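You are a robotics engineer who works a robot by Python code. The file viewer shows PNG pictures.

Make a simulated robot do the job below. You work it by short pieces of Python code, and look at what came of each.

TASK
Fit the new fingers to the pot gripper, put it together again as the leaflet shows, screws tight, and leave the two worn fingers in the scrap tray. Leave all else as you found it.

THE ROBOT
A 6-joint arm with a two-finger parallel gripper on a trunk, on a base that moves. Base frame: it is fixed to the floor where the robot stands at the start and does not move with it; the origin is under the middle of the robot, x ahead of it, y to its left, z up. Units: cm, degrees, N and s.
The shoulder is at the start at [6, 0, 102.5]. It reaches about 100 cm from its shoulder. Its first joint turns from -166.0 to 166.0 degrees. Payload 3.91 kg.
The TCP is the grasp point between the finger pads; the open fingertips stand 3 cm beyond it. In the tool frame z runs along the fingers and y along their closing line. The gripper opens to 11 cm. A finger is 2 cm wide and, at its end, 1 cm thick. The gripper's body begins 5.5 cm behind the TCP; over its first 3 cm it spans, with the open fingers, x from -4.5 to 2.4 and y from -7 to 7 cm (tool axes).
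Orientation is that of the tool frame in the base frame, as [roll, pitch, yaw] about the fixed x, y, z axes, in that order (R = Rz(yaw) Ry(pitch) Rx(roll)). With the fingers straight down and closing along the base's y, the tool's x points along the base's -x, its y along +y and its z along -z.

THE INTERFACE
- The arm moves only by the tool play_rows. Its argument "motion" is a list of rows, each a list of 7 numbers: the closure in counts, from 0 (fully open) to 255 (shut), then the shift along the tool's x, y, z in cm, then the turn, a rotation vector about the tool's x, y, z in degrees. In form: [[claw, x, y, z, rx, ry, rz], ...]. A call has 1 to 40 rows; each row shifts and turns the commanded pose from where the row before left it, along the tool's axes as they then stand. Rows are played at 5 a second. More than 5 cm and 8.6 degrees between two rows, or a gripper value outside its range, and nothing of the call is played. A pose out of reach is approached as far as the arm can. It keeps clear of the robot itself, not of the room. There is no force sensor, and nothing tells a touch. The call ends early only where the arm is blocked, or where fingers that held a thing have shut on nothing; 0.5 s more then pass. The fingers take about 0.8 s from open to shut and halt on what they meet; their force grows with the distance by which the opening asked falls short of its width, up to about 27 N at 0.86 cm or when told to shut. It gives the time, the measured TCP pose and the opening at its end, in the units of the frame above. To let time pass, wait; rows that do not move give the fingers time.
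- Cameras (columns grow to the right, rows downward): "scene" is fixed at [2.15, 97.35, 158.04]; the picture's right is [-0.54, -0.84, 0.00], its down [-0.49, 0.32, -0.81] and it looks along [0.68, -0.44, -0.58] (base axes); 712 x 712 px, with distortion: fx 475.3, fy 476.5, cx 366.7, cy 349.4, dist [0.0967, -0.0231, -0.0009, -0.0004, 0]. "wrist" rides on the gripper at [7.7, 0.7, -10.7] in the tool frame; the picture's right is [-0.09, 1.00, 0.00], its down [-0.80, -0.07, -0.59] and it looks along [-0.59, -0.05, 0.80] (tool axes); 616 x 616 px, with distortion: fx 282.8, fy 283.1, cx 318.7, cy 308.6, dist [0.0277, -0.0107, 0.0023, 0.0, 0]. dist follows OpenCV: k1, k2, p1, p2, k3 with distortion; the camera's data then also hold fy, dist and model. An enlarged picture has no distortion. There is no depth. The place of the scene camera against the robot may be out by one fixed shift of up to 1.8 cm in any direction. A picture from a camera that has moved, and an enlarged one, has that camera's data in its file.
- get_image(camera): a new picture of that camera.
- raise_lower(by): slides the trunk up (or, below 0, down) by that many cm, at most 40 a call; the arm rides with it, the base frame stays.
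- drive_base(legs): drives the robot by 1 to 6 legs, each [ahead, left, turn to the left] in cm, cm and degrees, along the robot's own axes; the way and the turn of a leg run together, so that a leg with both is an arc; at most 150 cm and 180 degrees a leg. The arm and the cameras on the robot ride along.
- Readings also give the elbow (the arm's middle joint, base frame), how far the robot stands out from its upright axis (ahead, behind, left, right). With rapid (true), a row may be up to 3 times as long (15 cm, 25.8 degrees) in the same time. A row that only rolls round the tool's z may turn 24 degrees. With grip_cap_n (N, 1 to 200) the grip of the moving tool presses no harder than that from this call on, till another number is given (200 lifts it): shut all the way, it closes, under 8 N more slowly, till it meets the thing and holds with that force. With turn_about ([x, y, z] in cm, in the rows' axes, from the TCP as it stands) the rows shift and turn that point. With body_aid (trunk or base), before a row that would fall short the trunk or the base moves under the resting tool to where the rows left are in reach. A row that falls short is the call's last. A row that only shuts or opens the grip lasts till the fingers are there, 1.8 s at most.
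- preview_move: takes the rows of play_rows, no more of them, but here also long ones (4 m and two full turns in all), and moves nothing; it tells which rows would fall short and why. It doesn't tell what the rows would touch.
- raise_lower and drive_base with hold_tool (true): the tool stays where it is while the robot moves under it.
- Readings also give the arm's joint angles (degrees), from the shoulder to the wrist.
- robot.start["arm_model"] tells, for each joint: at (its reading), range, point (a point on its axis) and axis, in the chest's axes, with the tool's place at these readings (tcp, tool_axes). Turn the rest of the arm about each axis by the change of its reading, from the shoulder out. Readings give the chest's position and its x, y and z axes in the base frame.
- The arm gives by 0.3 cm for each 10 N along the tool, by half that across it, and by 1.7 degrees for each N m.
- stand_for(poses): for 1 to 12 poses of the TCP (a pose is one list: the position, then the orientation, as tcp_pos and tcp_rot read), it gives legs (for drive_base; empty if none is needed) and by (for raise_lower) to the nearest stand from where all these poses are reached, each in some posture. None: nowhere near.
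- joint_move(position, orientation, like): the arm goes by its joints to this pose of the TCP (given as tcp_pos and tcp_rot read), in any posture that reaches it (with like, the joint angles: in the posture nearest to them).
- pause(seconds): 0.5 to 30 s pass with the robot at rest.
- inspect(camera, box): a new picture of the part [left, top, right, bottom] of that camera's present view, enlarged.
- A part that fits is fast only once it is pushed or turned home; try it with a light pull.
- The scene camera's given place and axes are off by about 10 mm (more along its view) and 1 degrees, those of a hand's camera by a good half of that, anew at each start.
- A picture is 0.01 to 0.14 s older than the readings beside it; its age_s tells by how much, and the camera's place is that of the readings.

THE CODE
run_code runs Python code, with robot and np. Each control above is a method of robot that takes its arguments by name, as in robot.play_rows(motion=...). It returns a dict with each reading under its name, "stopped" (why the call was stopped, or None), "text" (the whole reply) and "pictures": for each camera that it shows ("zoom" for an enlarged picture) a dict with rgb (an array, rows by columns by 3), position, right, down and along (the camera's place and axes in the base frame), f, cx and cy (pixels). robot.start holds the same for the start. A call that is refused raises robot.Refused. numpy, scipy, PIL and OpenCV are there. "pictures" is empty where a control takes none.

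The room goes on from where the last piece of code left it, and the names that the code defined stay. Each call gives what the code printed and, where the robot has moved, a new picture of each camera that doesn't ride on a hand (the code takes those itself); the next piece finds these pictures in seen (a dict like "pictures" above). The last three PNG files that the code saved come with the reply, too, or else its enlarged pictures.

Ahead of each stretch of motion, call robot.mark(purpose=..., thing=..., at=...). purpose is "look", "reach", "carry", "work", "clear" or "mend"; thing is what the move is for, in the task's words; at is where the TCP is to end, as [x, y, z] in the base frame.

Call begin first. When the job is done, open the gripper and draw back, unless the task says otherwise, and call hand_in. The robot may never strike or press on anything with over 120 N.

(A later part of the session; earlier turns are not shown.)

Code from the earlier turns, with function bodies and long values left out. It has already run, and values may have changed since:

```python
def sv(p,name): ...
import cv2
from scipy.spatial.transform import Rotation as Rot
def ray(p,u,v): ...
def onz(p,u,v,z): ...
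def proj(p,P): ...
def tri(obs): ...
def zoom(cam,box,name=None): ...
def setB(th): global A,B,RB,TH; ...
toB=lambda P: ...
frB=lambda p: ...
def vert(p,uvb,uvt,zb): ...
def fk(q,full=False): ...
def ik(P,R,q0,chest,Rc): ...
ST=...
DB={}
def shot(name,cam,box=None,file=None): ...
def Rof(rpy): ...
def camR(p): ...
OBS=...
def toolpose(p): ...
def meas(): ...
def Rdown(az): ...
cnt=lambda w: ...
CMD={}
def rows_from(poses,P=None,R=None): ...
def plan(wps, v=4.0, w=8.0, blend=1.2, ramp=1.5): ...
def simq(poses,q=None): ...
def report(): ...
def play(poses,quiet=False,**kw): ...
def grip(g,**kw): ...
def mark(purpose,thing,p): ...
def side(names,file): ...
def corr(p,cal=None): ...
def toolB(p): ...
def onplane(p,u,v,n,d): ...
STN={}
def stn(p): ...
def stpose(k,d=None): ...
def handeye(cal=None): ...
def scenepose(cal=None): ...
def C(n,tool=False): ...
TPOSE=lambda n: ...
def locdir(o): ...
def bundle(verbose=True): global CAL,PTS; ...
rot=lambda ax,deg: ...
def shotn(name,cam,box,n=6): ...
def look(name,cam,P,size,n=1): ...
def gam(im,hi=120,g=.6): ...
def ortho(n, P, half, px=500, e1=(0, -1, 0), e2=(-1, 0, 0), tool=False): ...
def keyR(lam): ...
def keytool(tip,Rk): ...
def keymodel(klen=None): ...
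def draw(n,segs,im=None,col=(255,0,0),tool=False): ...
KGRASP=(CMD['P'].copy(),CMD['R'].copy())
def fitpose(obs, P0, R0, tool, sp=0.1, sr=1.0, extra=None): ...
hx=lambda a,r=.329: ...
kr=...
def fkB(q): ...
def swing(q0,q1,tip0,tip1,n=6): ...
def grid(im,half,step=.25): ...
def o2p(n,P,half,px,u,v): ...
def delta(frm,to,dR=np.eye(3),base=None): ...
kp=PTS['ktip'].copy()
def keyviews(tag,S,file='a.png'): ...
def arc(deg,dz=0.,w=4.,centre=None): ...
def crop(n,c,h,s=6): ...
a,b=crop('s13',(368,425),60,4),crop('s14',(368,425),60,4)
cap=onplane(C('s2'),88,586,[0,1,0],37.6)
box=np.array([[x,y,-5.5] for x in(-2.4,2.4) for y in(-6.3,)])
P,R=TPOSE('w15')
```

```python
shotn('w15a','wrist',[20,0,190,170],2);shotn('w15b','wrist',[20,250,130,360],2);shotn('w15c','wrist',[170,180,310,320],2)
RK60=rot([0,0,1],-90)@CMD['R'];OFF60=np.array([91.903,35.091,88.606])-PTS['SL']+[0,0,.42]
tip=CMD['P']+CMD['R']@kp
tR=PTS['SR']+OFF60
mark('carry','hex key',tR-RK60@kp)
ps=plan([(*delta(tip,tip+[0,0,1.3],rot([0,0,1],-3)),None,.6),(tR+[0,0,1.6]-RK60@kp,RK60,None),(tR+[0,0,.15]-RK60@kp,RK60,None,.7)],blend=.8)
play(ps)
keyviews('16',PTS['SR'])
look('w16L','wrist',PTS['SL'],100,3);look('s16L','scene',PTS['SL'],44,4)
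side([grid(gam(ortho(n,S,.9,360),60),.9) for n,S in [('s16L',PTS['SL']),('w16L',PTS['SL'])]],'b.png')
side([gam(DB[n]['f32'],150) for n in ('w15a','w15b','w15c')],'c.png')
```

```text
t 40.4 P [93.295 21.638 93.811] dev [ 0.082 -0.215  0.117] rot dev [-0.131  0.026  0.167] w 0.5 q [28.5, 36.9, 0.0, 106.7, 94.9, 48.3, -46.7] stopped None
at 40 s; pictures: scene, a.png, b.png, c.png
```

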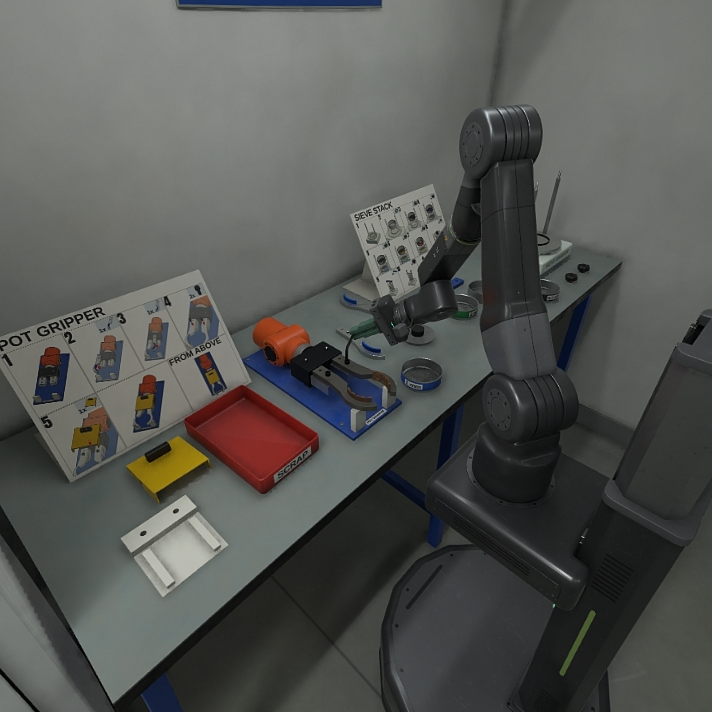

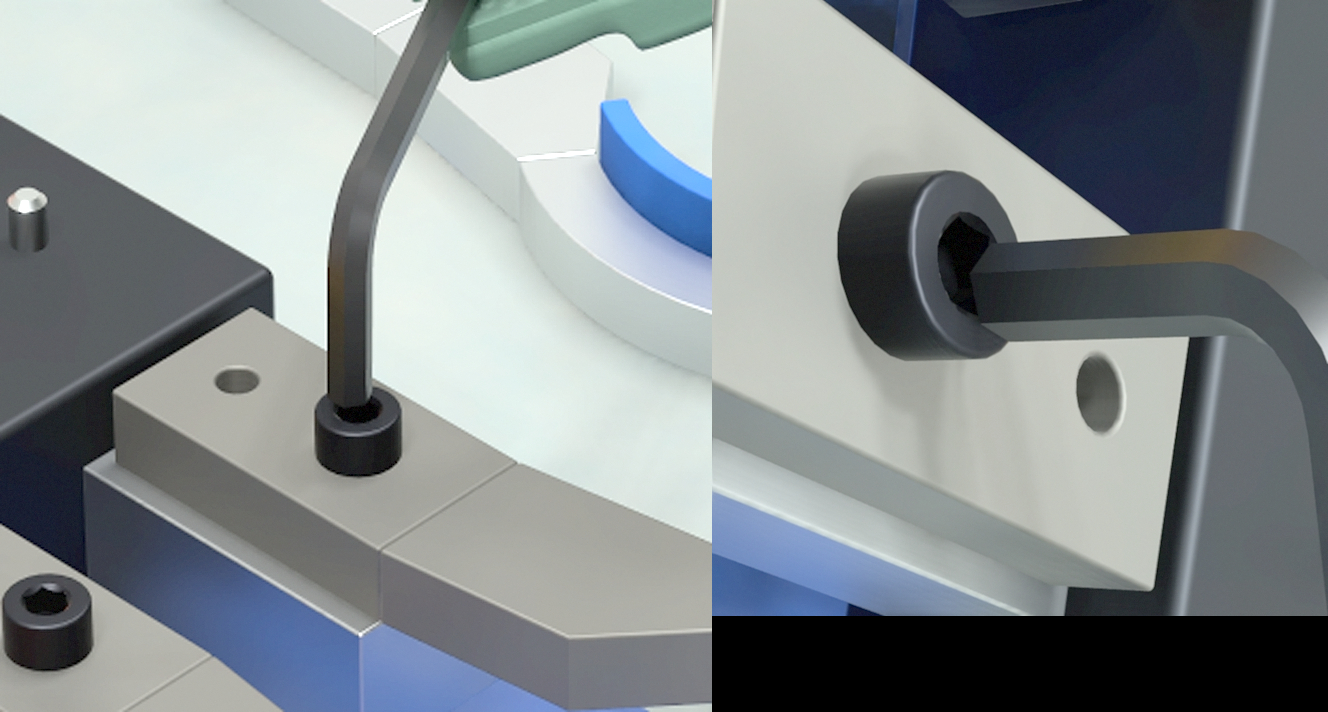

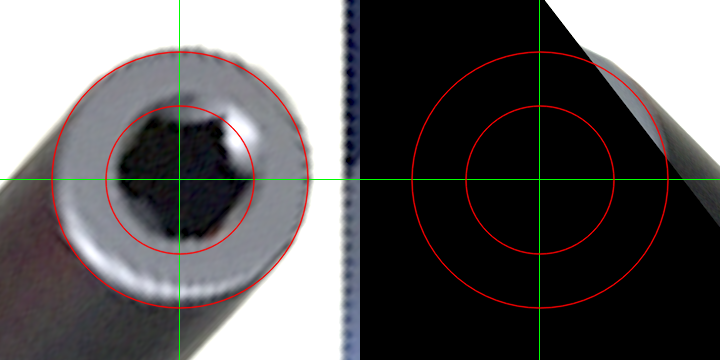

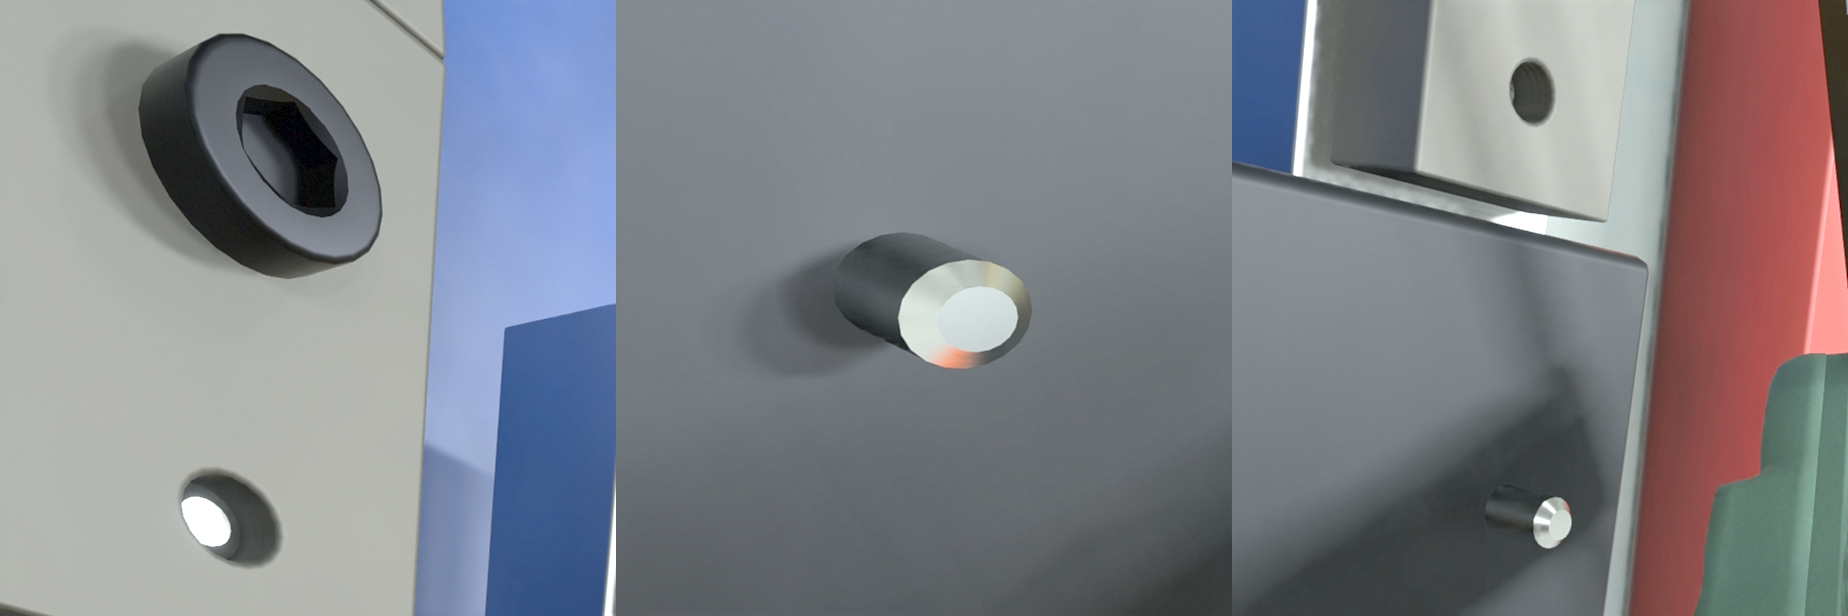

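```python
def rel(tag,s_tip,s_sock,w_tip,w_sock):
    a,e=tri([(C('s'+tag),*s_tip),(C('w'+tag),*w_tip)]);b,e2=tri([(C('s'+tag),*s_sock),(C('w'+tag),*w_sock)]);print('tip-socket',a-b,e,e2);return a-b
WT=proj(C('w16',True),kp)[0];print(WT)
d=rel('16',(350,395),(358,410),WT+[0,-1],(256,263.5))
mark('work','right screw',CMD['P']-d-[0,0,.42])
play(plan([(CMD['P']+[-d[0],-d[1],-d[2]+.08],None,None,.3)]))
keyviews('17',PTS['SR'])
```

```text
[278.528 291.577]
tip-socket [ 0.253 -0.108  0.061] [0.011, 0.011] [0.016, 0.016]
t 41.0 P [93.026 21.678 93.698] dev [ 0.066 -0.284 -0.015] rot dev [-0.096  0.135  0.075] w 0.5 q [28.6, 36.7, 0.0, 107.2, 95.0, 48.4, -47.0] stopped None
at 41 s; pictures: scene, a.png
```

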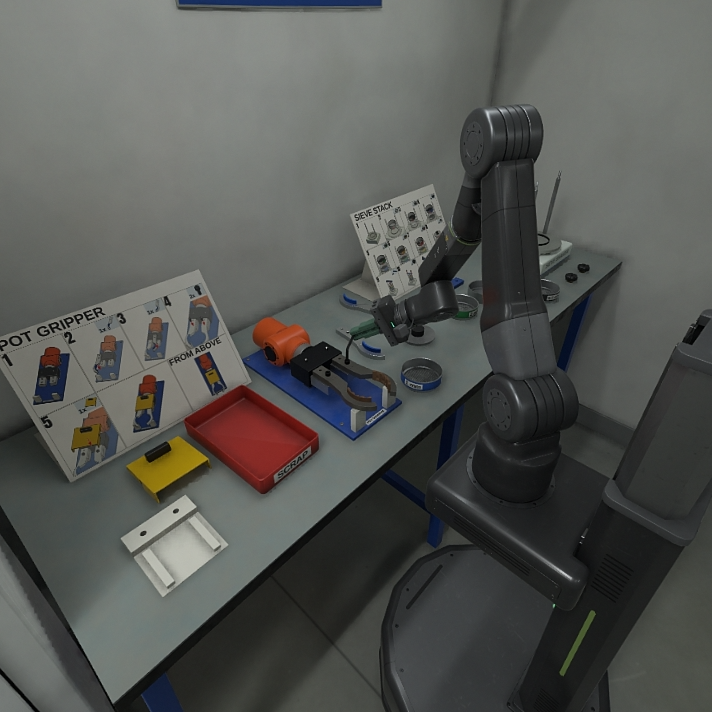

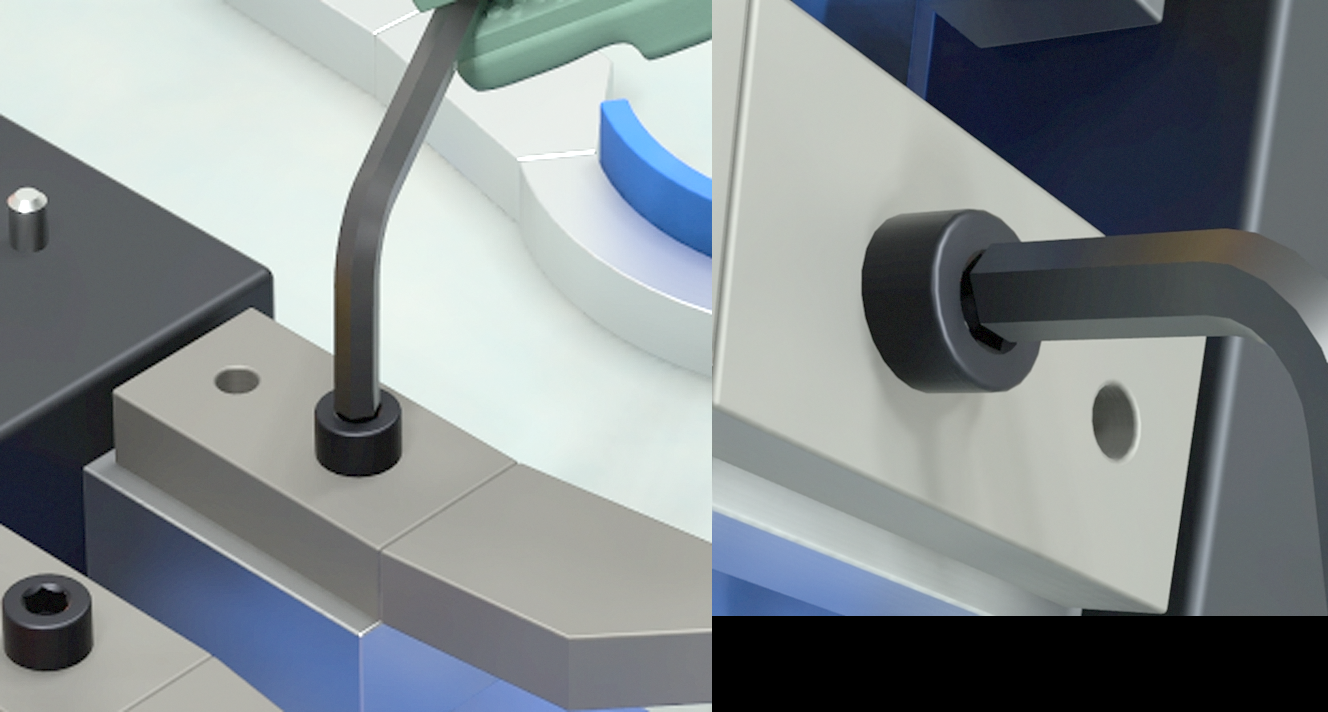

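```python
d=rel('17',(357.5,407),(358,410),(278,290),(279,301))
P0=CMD['P'].copy()
play([(P0+[-d[0],-d[1],-.05],CMD['R'],255),(P0+[-d[0],-d[1],-.28],CMD['R'],255),(P0+[-d[0],-d[1],-d[2]-.52],CMD['R'],255)])
keyviews('18',PTS['SR']);print(CMD['P']+CMD['R']@kp)
```

```text
tip-socket [-0.06   0.048  0.079] [0.064, 0.064] [0.032, 0.032]
t 41.9 P [93.008 21.621 93.214] dev [-0.012 -0.292  0.1  ] rot dev [0.145 0.015 0.044] w 0.5 q [28.9, 37.9, 0.0, 107.2, 95.9, 48.8, -48.4] stopped None
[91.672 28.739 88.602]
at 42 s; pictures: scene, a.png
```

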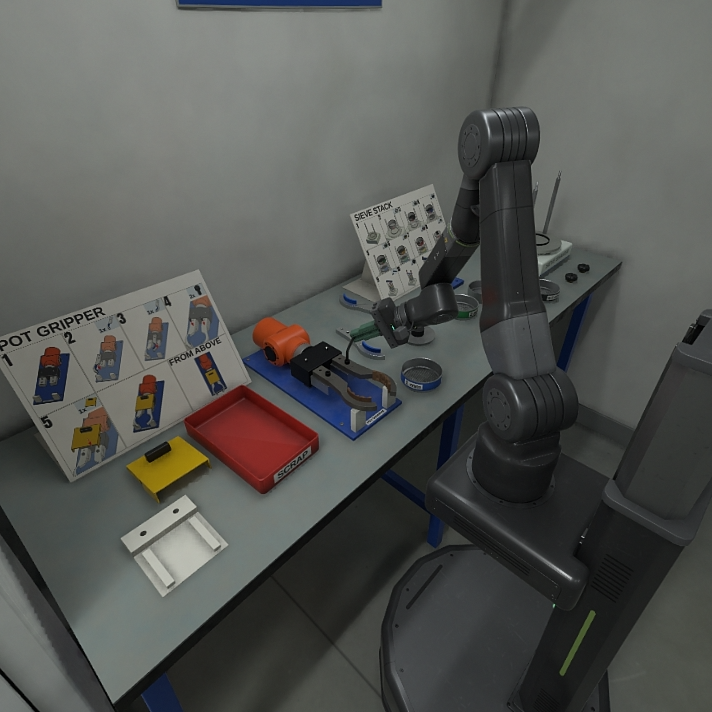

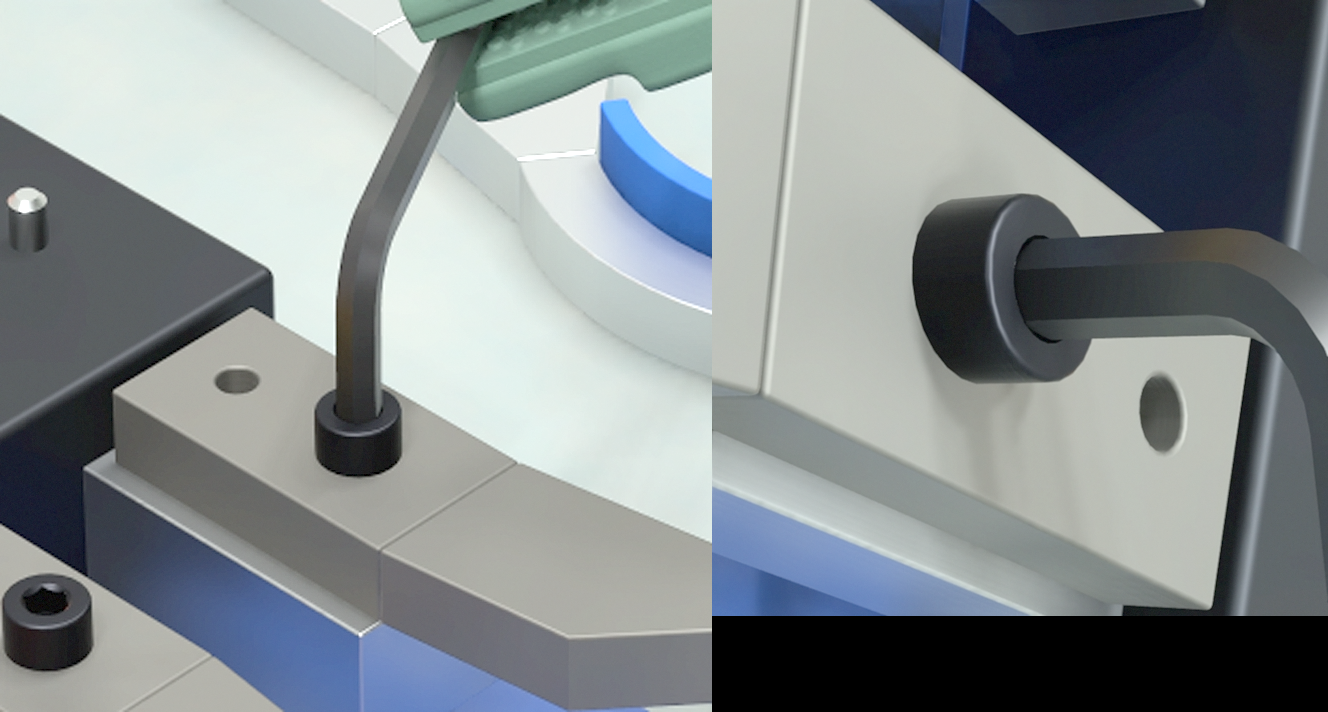

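```python
c=CMD['P']+CMD['R']@kp
ang=[1.5,4.5,8,12,17,22,28,34,40,46,52,58,64,70,76,82,87,90]
play([(*delta(c,c+np.array([.15,0,0])*a/90,rot([0,0,1],a)),255) for a in ang])
keyviews('19',PTS['SR'])
```

```text
t 46.0 P [98.591 29.779 93.151] dev [-0.057 -0.307  0.037] rot dev [-0.253  0.272  0.034] w 0.5 q [8.5, 58.7, 0.0, 60.0, 43.7, 104.0, -44.6] stopped None
at 46 s; pictures: scene, a.png
```

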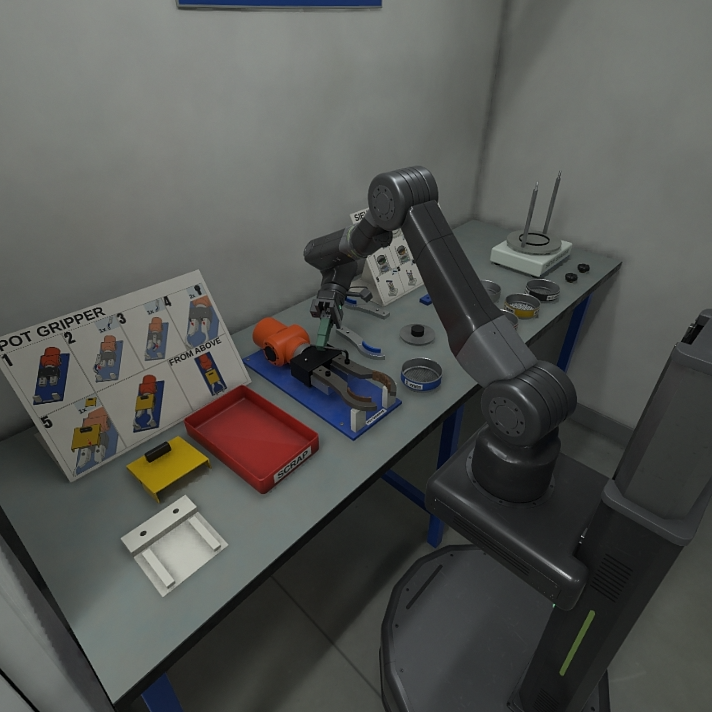

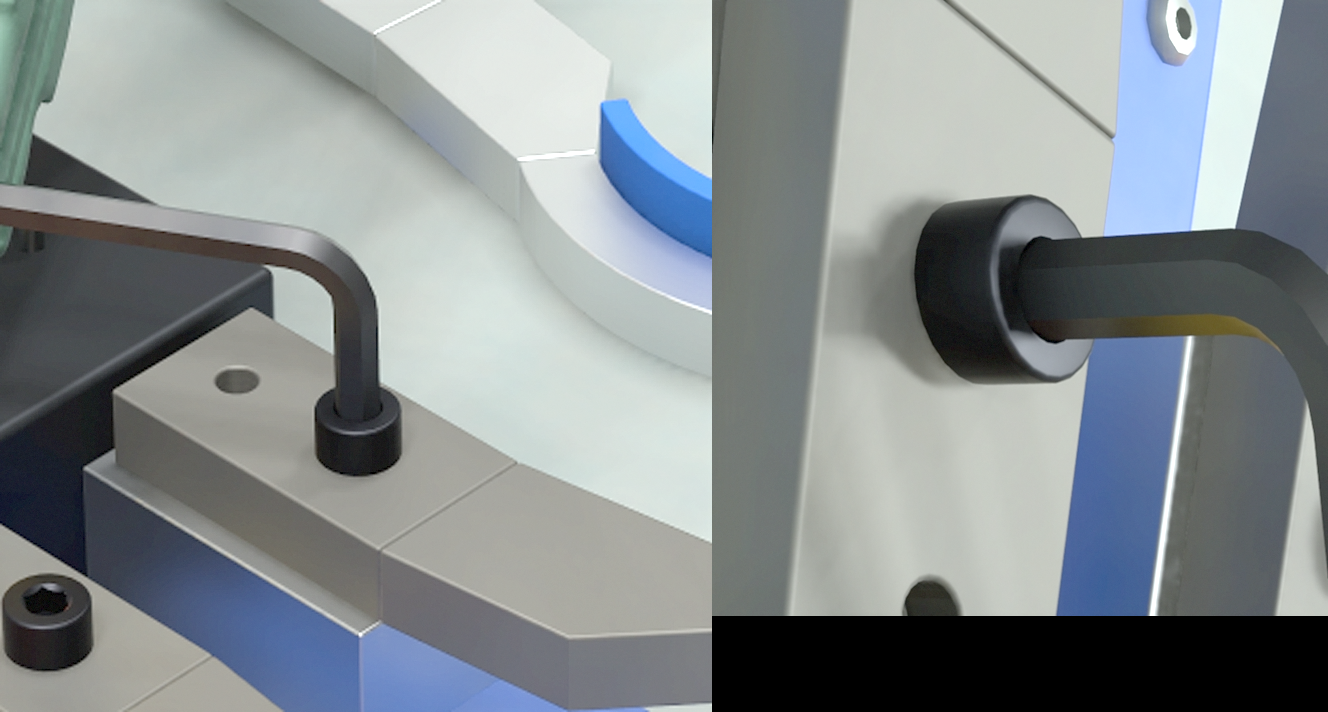

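```python
def key_home(back):
    tip=CMD['P']+CMD['R']@kp;q0=np.array(ST['joint angles'])
    Pg,Rg=KGRASP;q1=simq([(Pg+[0,0,8],Rg,0)],[-71.3,39.9,0,86.6,-38.3,50.2,6])[0][0]
    tg=Pg+Rg@kp
    wps=[(*delta(tip,tip+[0,0,1.2],rot([0,0,1],back)),None,.6),(*delta(tip,tip+[0,0,5],rot([0,0,1],back)),None,3)]+swing(q0,q1,tip+[0,0,6],tg+[0,0,7])+[(Pg+[0,0,1],Rg,None,3),(Pg+[0,0,.08],Rg,None,.6)]
    ps=plan(wps,v=4.6,w=8.2,blend=1.0);Q,e=simq(ps);print(len(ps),e,np.abs(np.diff(Q,axis=0)).max(0))
    print(np.array([np.r_[p+r@kp,p+r@[0,0,3],p+r@[0,6.3,-5.5]] for p,r,g in ps[::2]]).round(1))
    return ps
ps=key_home(-2)
mark('carry','hex key',KGRASP[0])
play(ps)
shotn('w20c','wrist',[265,215,375,325],2);shotn('w20b','wrist',[235,85,385,235],2)
side([gam(DB[n]['rgb'],200) for n in ('w20b','w9b')],'a.png')
look('s20','scene',(PTS['SL']+PTS['SR'])/2,50,3);sv(DB['s20'],'b.png')
```

```text
25 1.8265661237941847e-10 [6.227 2.383 0.    2.407 6.021 5.549 4.036]
[[ 91.8  28.7  88.8  97.3  32.3  91.8  99.5  28.7 101.5]
 [ 91.8  28.7  90.7  97.4  32.2  93.7  99.5  28.5 103.4]
 [ 91.4  30.8  93.4  96.8  34.8  96.   99.2  32.2 106. ]
 [ 90.5  35.9  93.4  95.4  41.1  94.9  97.9  41.2 105.2]
 [ 89.6  41.5  92.8  93.6  47.5  93.3  95.2  50.2 103.4]
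 [ 88.7  47.3  92.   91.7  53.8  91.8  91.5  58.5 101.3]
 [ 87.7  53.1  91.2  89.7  60.   90.6  87.   65.6  99.1]
 [ 86.7  58.9  90.4  87.6  66.   89.6  82.4  71.4  97. ]
 [ 85.8  64.6  89.6  85.3  71.7  88.9  77.9  75.9  95.1]
 [ 84.8  70.2  88.8  83.   77.1  88.4  73.9  79.1  93.5]
 [ 84.1  74.3  86.7  81.2  80.8  86.4  71.5  81.   90.7]
 [ 84.1  74.6  82.4  81.   81.1  82.1  71.3  81.2  86.3]
 [ 84.1  74.6  81.4  81.   81.1  81.1  71.3  81.2  85.3]]
t 51.3 P [79.237 81.01  83.652] dev [-0.299 -0.122 -0.03 ] rot dev [-0.434 -0.108  0.233] w 0.5 q [-72.3, 58.1, 0.0, 82.1, -47.3, 40.7, 19.5] stopped None
at 51 s; pictures: scene, a.png, b.png
```

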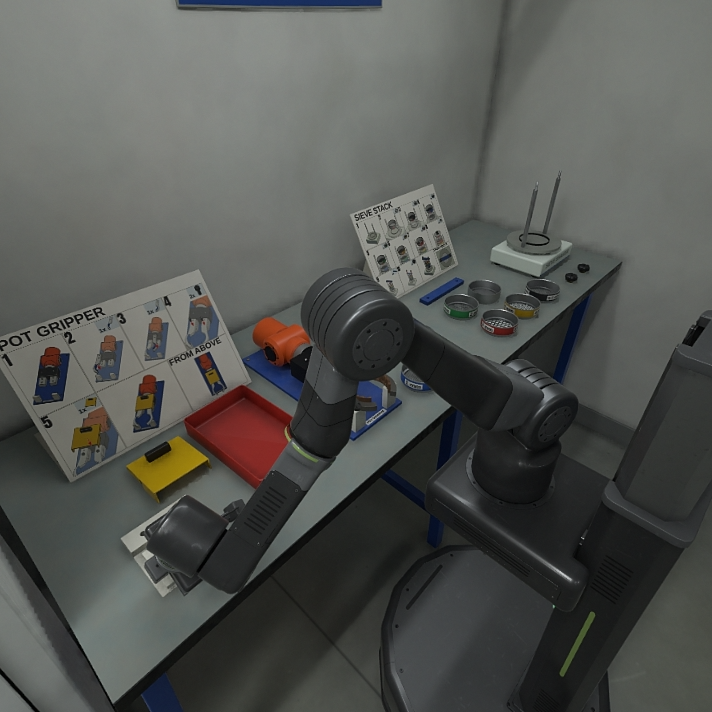

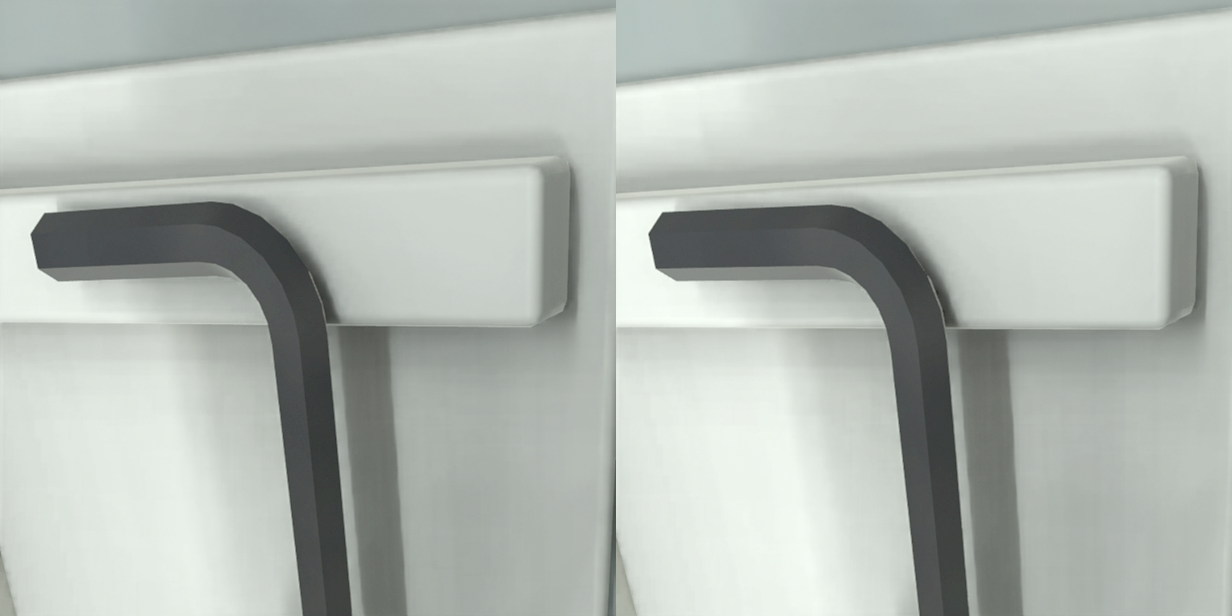

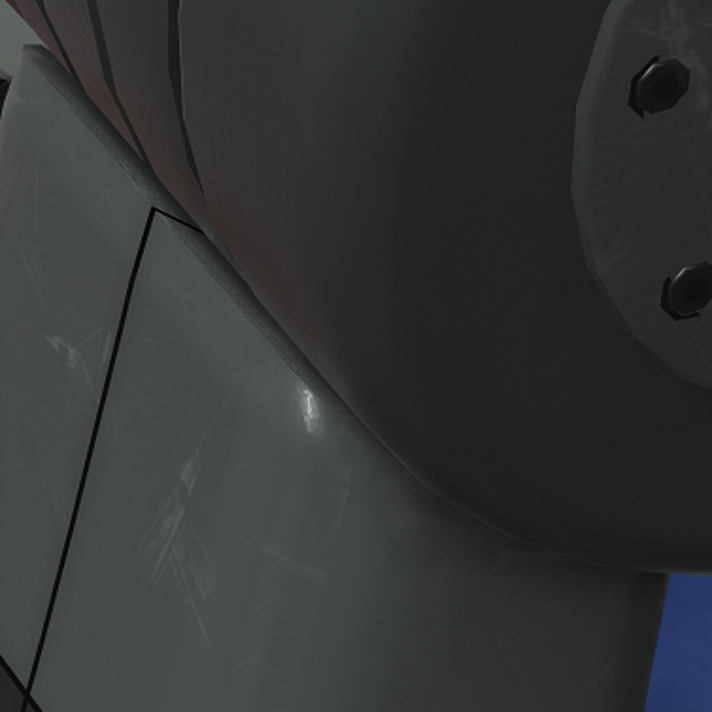

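```python
Pg,Rg=KGRASP
mark('clear','hex key',Pg-Rg[:,2]*3)
play([(CMD['P'],Rg,cnt(1.25))])
ps=plan([(Pg-Rg[:,2]*2.5,None,None,1.5),(Pg+[0,-4,14],None,cnt(2.3),4.5)])
play(ps)
shot('w21','wrist',None,'a.png')
def jmove(P,R,like):
    Q,e=simq([(P,R,0)],like);q0=np.array(ST['joint angles'])
    print(Q,e,'lowest tip on the way',min((lambda f:(f[0]+3*f[1][:,2])[2])(fkB(q0+(Q[0]-q0)*s)) for s in np.linspace(0,1,21)))
    r=robot.joint_move(position=[float(x) for x in frB(P)],orientation=[float(x) for x in Rot.from_matrix(RB@R).as_euler('xyz',degrees=True)],like=[float(x) for x in Q[0]])
    ST.update({k:v for k,v in r.items() if k!='pictures'});CMD['P'],CMD['R']=np.array(P,float),R
    report();return r
SL=PTS['SL'].copy();SR=PTS['SR'].copy();ZF=PTS['pL'][2]
mark('reach','left screw',[SL[0],SL[1],ZF+3.15])
r=jmove([SL[0],SL[1],96.0],Rdown(32),[-17,30,0,95,0,55,165]);print(r['text'])
shot('w22','wrist',None,'b.png')
```

```text
t 52.1 P [79.418 80.964 83.749] dev [-0.118 -0.168  0.067] rot dev [-0.188  0.235  0.175] w 1.19 q [-72.3, 58.1, 0.0, 82.1, -47.1, 40.5, 19.3] stopped None
t 54.3 P [79.384 76.682 97.493] dev [-0.152 -0.45  -0.109] rot dev [ 0.058 -0.063 -0.073] w 2.2 q [-71.7, 41.5, 0.0, 86.0, -38.8, 49.5, 7.4] stopped None
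[[-17.052  31.438   0.     94.931   0.131  53.633 165.166]] 2.654821312106044e-11 lowest tip on the way 92.99780961159702
t 58.5 P [91.799 35.034 95.87 ] dev [-0.033  0.012 -0.13 ] rot dev [ 0.065  0.113 -0.088] w 2.2 q [-17.0, 31.1, 0.0, 95.2, 0.2, 53.7, 165.2] stopped None
clock: 58.5
tcp_pos: [80.29, 56.64, 96.01]
tcp_rot: [-179.8, -0.1, 46.3]
gripper_width: 2.2
joint angles: [-17.0, 31.1, 0.0, 95.2, 0.2, 53.7, 165.2]
elbow: [54.72, 48.64, 142.07]
trunk travel left (down, up): [-44.0, 10.0]
robot x, y, heading: [33.98, 37.3, 14.5]
stands out: [59.7, 28.0, 28.0, 28.0]
chest position: [33.78, 37.62, 102.55]
chest axes: [[0.9682, 0.2502, -0.0009], [-0.2502, 0.9682, -0.0004], [0.0008, 0.0006, 1.0]]
at 58 s; pictures: scene, a.png, b.png
```

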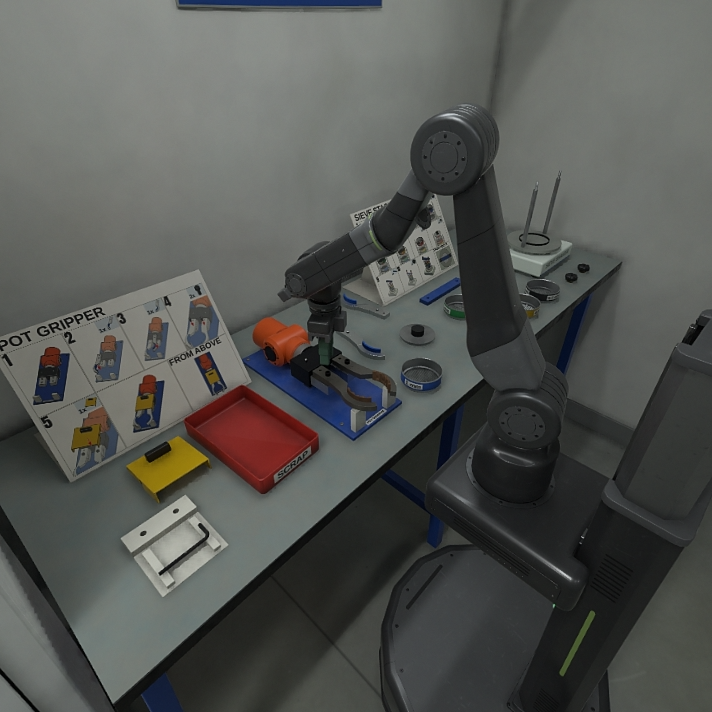

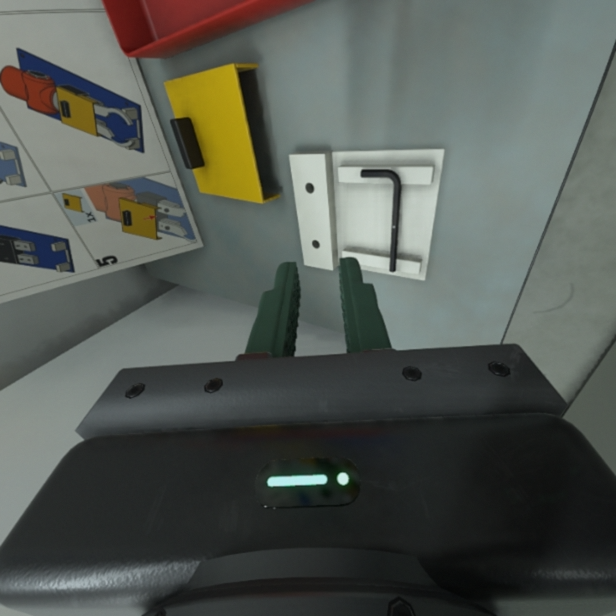

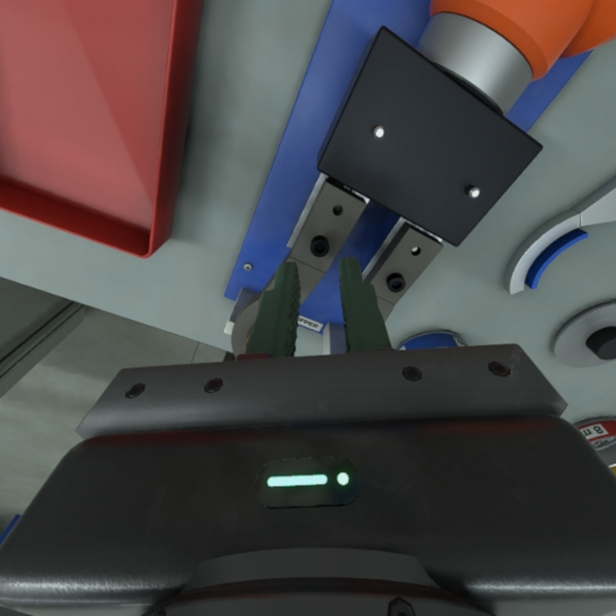

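```python
shotn('w22a','wrist',[295,185,435,325],3);shotn('w22b','wrist',[355,95,495,235],2)
side([gam(DB[n]['f32'],200) for n in ('w22a','w22b')],'a.png')
side([grid(gam(ortho(n,S,.9,360),60),.9) for n,S in [('w22a',SL),('w22a',SR),('w15a',SR)]],'b.png')
side([gam(crop('s11',(57,240),40,6),255,1),gam(crop('s11',(351,70),40,6),255,1)],'c.png')
```

```text
at 58 s; pictures: a.png, b.png, c.png
```

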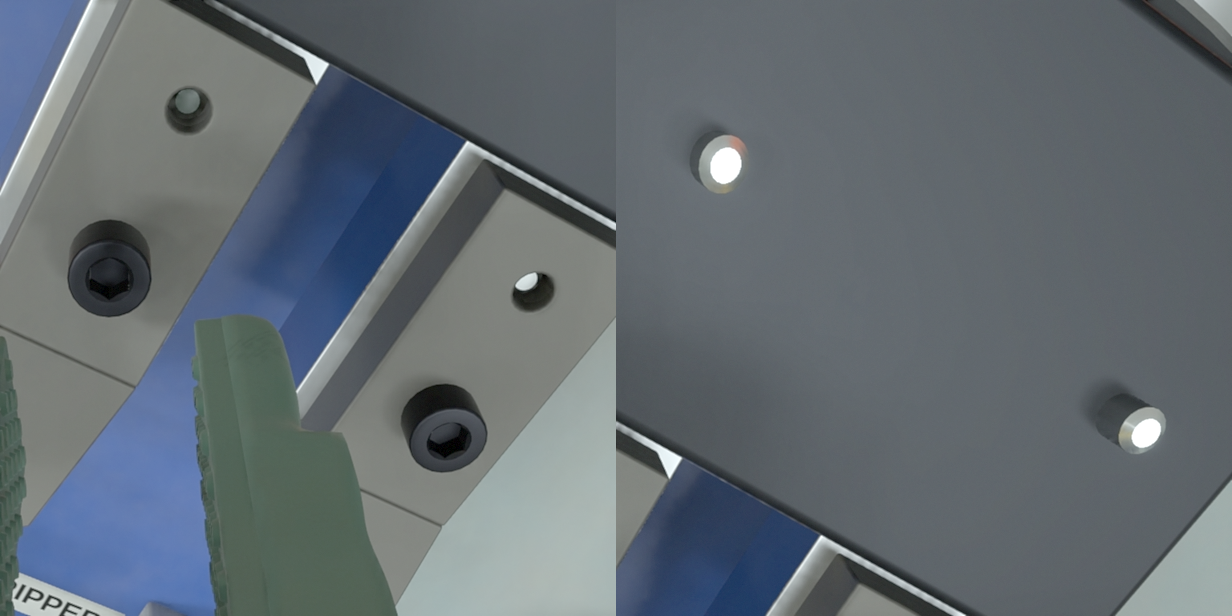

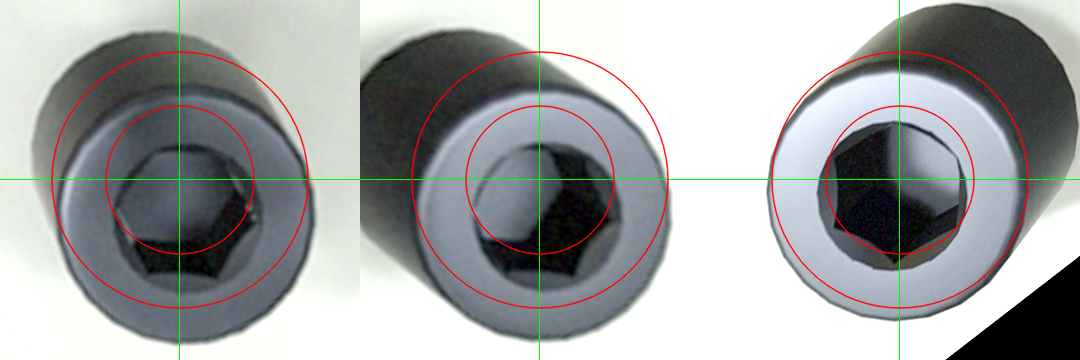

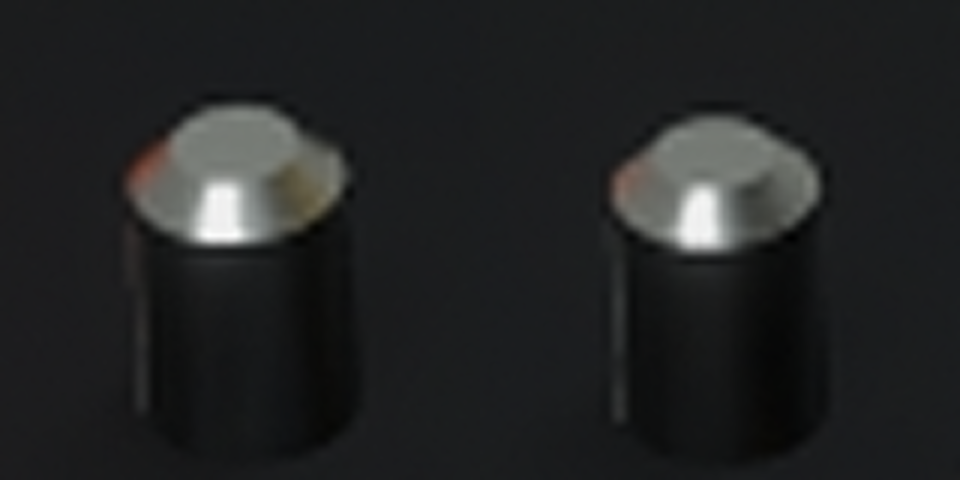

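```python
OBS['pinL']=[('s11',17+235.5/6-.5,200+144/6-.5),('w15c',1560-1232,524.5),('w22b',110,165)]
OBS['pinR']=[('s11',311+236/6-.5,30+153/6-.5),('w15b',978-616,319),('w22b',531,433)]
OBS['pL']+=[('w22a',188.5,110.5),('w15c',1533-1232,92)]
OBS['pR']+=[('w22a',533,291.5),('w15a',230,518)]
OBS['SR']+=[o2p('w15a',SR,.9,360,172,196)]
OBS['SL2']=[o2p('w22a',SL,.9,360,187,217),o2p('s16L',SL,.9,360,184,171)]
OBS['dowR']=[('w15a',205,521),('w22a',525,280)]
bundle(['SL','SL2','SR','pL','pR','pinL','pinR','dowR','ktip','f1h1','six','covFR'])
for k in STN: print(toB(k),STN[k]['d'])
print(onz(C('w22a'),187.5,101,PTS['dowR'][2]))
```

```text
CAL [ 0.027  0.048 -0.46   0.136 -0.161  0.15  -0.513 -0.502  0.592  0.05   0.749 -0.334] cost 40.52311531057258
sd  [0.033 0.03  0.045 0.06  0.058 0.063 0.187 0.183 0.112 0.089 0.091 0.072]
covFR [89.529 26.274 89.883] [('Z1', [-0.5, -0.5]), ('w1a', [0.5, 0.5]), ('w2a', [0.3, 0.3]), ('w2b', [0.1, 1.4]), ('w3b', [0.2, -1.6])]
f1h1 [110.929  11.331  81.411] [('Z2', [0.2, 0.2]), ('w1c', [0.1, 0.3])]
six [80.636 78.846 81.812] [('w5a', [0.1, 0.1]), ('s5b', [-0.0, -0.0]), ('Z3', [0.1, 0.6]), ('w7c', [-0.3, -0.2])]
SL [91.77  35.008 89.133] [('s11', [-0.1, -0.4]), ('w11a', [-0.2, -0.1])]
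SR [91.729 28.605 89.146] [('s11', [-0.2, 0.0]), ('w11b', [0.0, -0.2]), ('w15a', [-0.2, -0.1])]
pL [94.363 34.998 88.353] [('s11', [0.1, 0.7]), ('w11a', [0.1, 0.0]), ('w11d', [-0.1, 0.1]), ('w22a', [0.0, 0.2]), ('w15c', [-0.1, 0.4])]
pR [94.332 28.587 88.33 ] [('s11', [0.0, 0.6]), ('w11b', [-0.1, 0.2]), ('w22a', [0.6, 0.5]), ('w15a', [0.4, 0.3])]
pinL [99.161 35.168 89.366] [('s11', [0.1, -0.3]), ('w15c', [-0.1, -0.1]), ('w22b', [-0.2, -0.2])]
pinR [99.131 28.366 89.365] [('s11', [-0.0, -0.2]), ('w15b', [-0.1, -0.0]), ('w22b', [-0.2, -0.0])]
SL2 [91.772 35.014 89.176] [('w22a', [-0.3, -0.4]), ('s16L', [0.5, -0.2])]
dowR [94.328 28.596 87.857] [('w15a', [0.1, -0.3]), ('w22a', [0.2, -0.3])]
ktip [ 6.563 -2.791  4.193] [('s11', [1.0, 2.2]), ('w11a', [1.6, 0.2])]
[ 92.119  20.708 112.38 ] [-0.032 -0.017  0.012 -0.023 -0.009  0.022]
[100.351  32.232  98.9  ] [-0.028  0.051  0.015 -0.017 -0.012  0.031]
[99.104 31.797 92.96 ] [-0.011  0.003  0.01   0.012  0.04  -0.041]
[ 46.76  -19.752 112.53 ] [ 0.011 -0.011 -0.001 -0.007  0.001 -0.019]
[104.3    71.411  85.14 ] [ 0.016  0.02   0.017  0.01   0.003 -0.021]
[99.284 31.771 97.59 ] [-0.032 -0.013 -0.019 -0.004 -0.001  0.006]
[78.193 80.769 85.5  ] [ 0.016 -0.022  0.006 -0.014  0.001  0.016]
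[79.418 80.962 83.77 ] [0. 0. 0. 0. 0. 0.]
[79.462 80.931 83.73 ] [0. 0. 0. 0. 0. 0.]
[93.134 28.251 94.6  ] [-0.013 -0.039 -0.038  0.009  0.014  0.004]
[93.048 28.077 93.25 ] [0. 0. 0. 0. 0. 0.]
[95.522 29.077 93.18 ] [0. 0. 0. 0. 0. 0.]
[98.783 36.202 93.15 ] [ 0.016  0.015 -0.005  0.001 -0.    -0.004]
[93.314 21.632 93.76 ] [0. 0. 0. 0. 0. 0.]
[92.914 21.641 93.67 ] [0. 0. 0. 0. 0. 0.]
[91.792 35.054 96.01 ] [ 0.061  0.015  0.    -0.002 -0.006  0.007]
[94.361 34.986 87.857]
at 58 s; pictures: none, as the robot has not moved
```

```python
SL=PTS['SL'].copy();SR=PTS['SR'].copy();ZF=88.34
play(plan([([SL[0],SL[1],91.5],None,None,1.5)]))
def screwviews(tag,S,file='a.png',n=2):
    look('s'+tag,'scene',np.array(S)+[0,0,.3],44,n);shotn('w'+tag,'wrist',[265,215,375,325],n);side([gam(DB['s'+tag]['f32'],150),gam(DB['w'+tag]['f32'],150)],file)
screwviews('23',SL)
P,R=TPOSE('w23');print(P)
side([grid(gam(ortho('w23',[0,0,P[2]-PTS['SL2'][2]],.9,360,(0,1,0),(-1,0,0),True),60),.9)],'b.png')
```

```text
t 59.8 P [91.666 34.941 91.42 ] dev [-0.105 -0.067 -0.08 ] rot dev [ 0.128  0.145 -0.055] w 2.2 q [-17.0, 35.8, 0.0, 97.3, 0.3, 46.9, 165.1] stopped None
[91.71  35.038 91.398]
at 60 s; pictures: scene, a.png, b.png
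```

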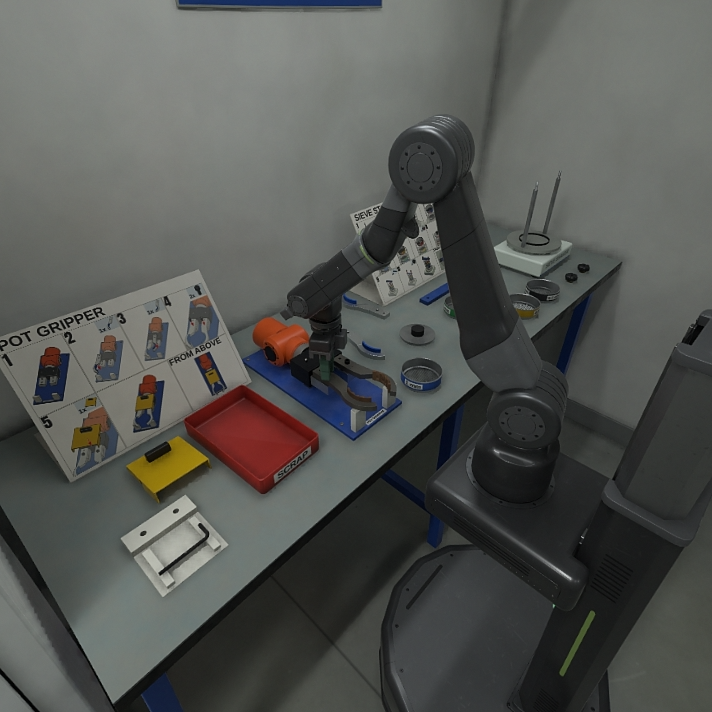

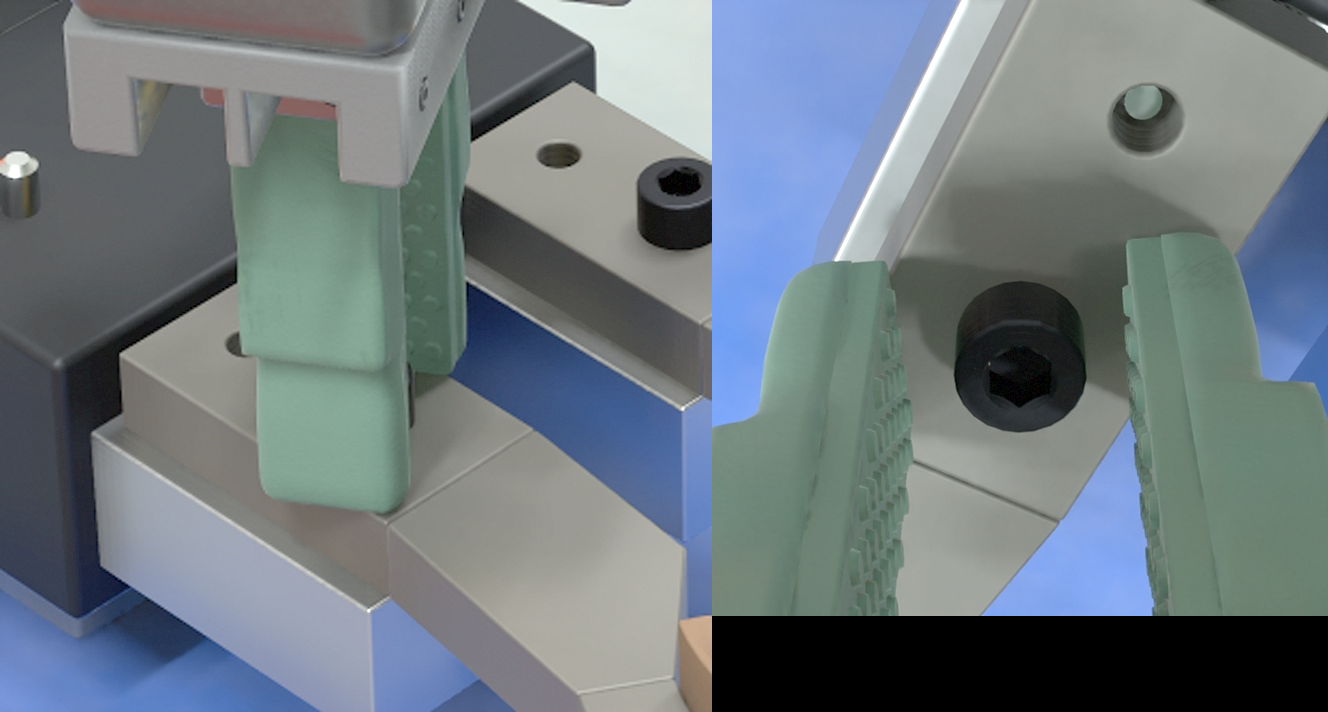

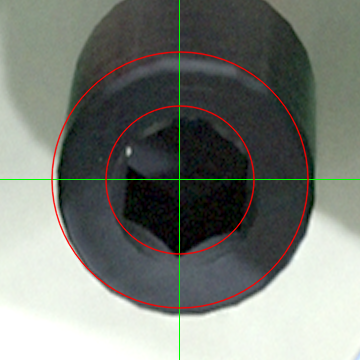

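```python
def spin(deg,dz=0.,g=None,w=23.9):
    n=int(np.ceil(abs(deg)/w));g=CMD['g'] if g is None else g
    return [(CMD['P']-CMD['R'][:,2]*dz*i/n,CMD['R']@rot([0,0,1],-deg*i/n),g) for i in range(1,n+1)]
_rf=rows_from
def rows_from(poses,P=None,R=None): return [[0. if abs(x)<1e-7 else x for x in r] for r in _rf(poses,P,R)]
mark('work','left screw',CMD['P'])
try:
    play([(CMD['P'],CMD['R'],255)]+spin(330,.115,255));SHIFTOK=True
except robot.Refused as e:
    print(e);SHIFTOK=False
    play([(CMD['P'],CMD['R'],255)]+spin(330,0,255))
screwviews('24',SL)
```

```text
t 63.7 P [91.593 34.998 91.609] dev [-0.178 -0.01  -0.006] rot dev [-0.317  0.158  0.317] w 1.18 q [-17.2, 35.7, 0.0, 97.3, -0.4, 47.1, -164.6] stopped None
at 64 s; pictures: scene, a.png
```

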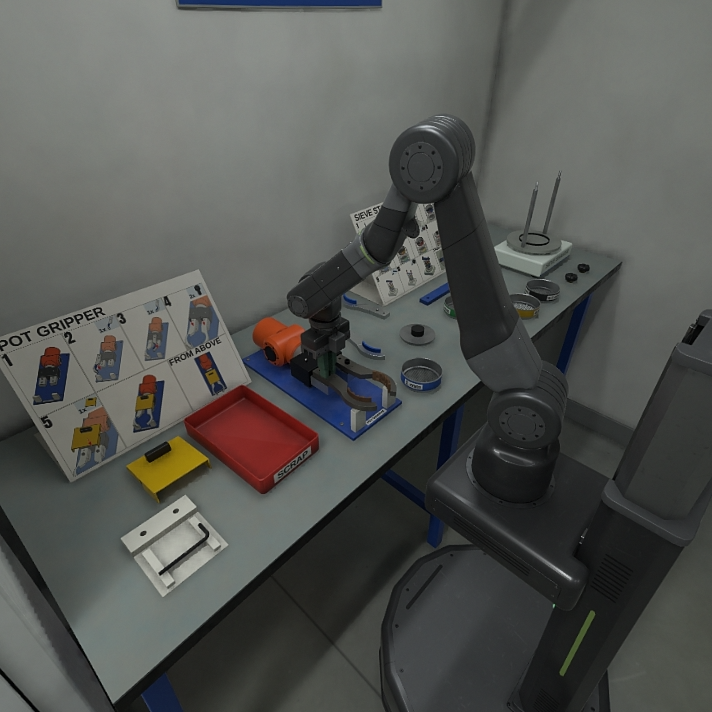

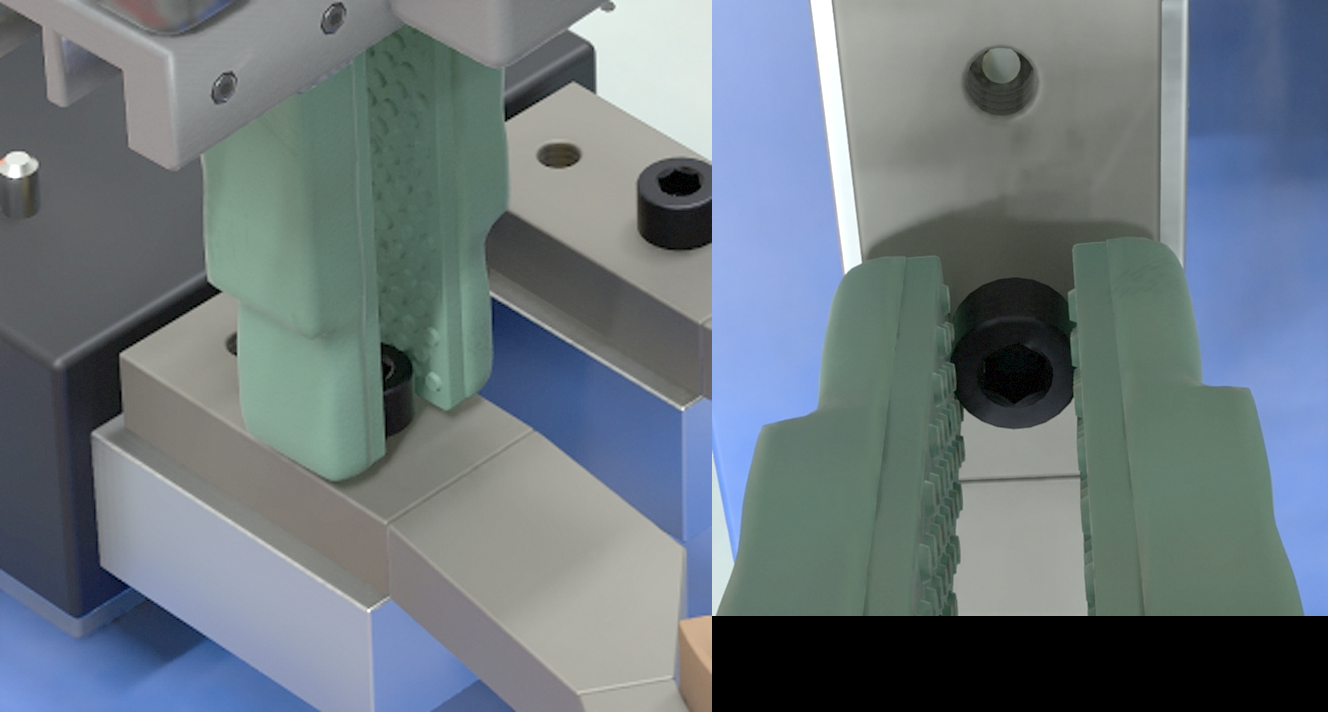

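```python
def seq(*fs):
    sv_=dict(CMD);out=[]
    for f in fs:
        ps=f();out+=ps;CMD['P'],CMD['R'],CMD['g']=ps[-1]
    CMD.update(sv_);return out
G=lambda g:(lambda:[(CMD['P'],CMD['R'],g)])
def stroke_out(prev_pull,pull=.2):
    play(seq(G(cnt(2.1)),lambda:spin(-330,-prev_pull),G(255),lambda:spin(330,.115+pull)))
stroke_out(0)
screwviews('25',SL)
```

```text
t 71.2 P [91.644 34.998 91.732] dev [-0.127 -0.01  -0.198] rot dev [-0.172  0.317  0.14 ] w 1.21 q [-17.1, 35.5, 0.0, 97.2, -0.1, 47.5, -164.7] stopped None
at 71 s; pictures: scene, a.png
```

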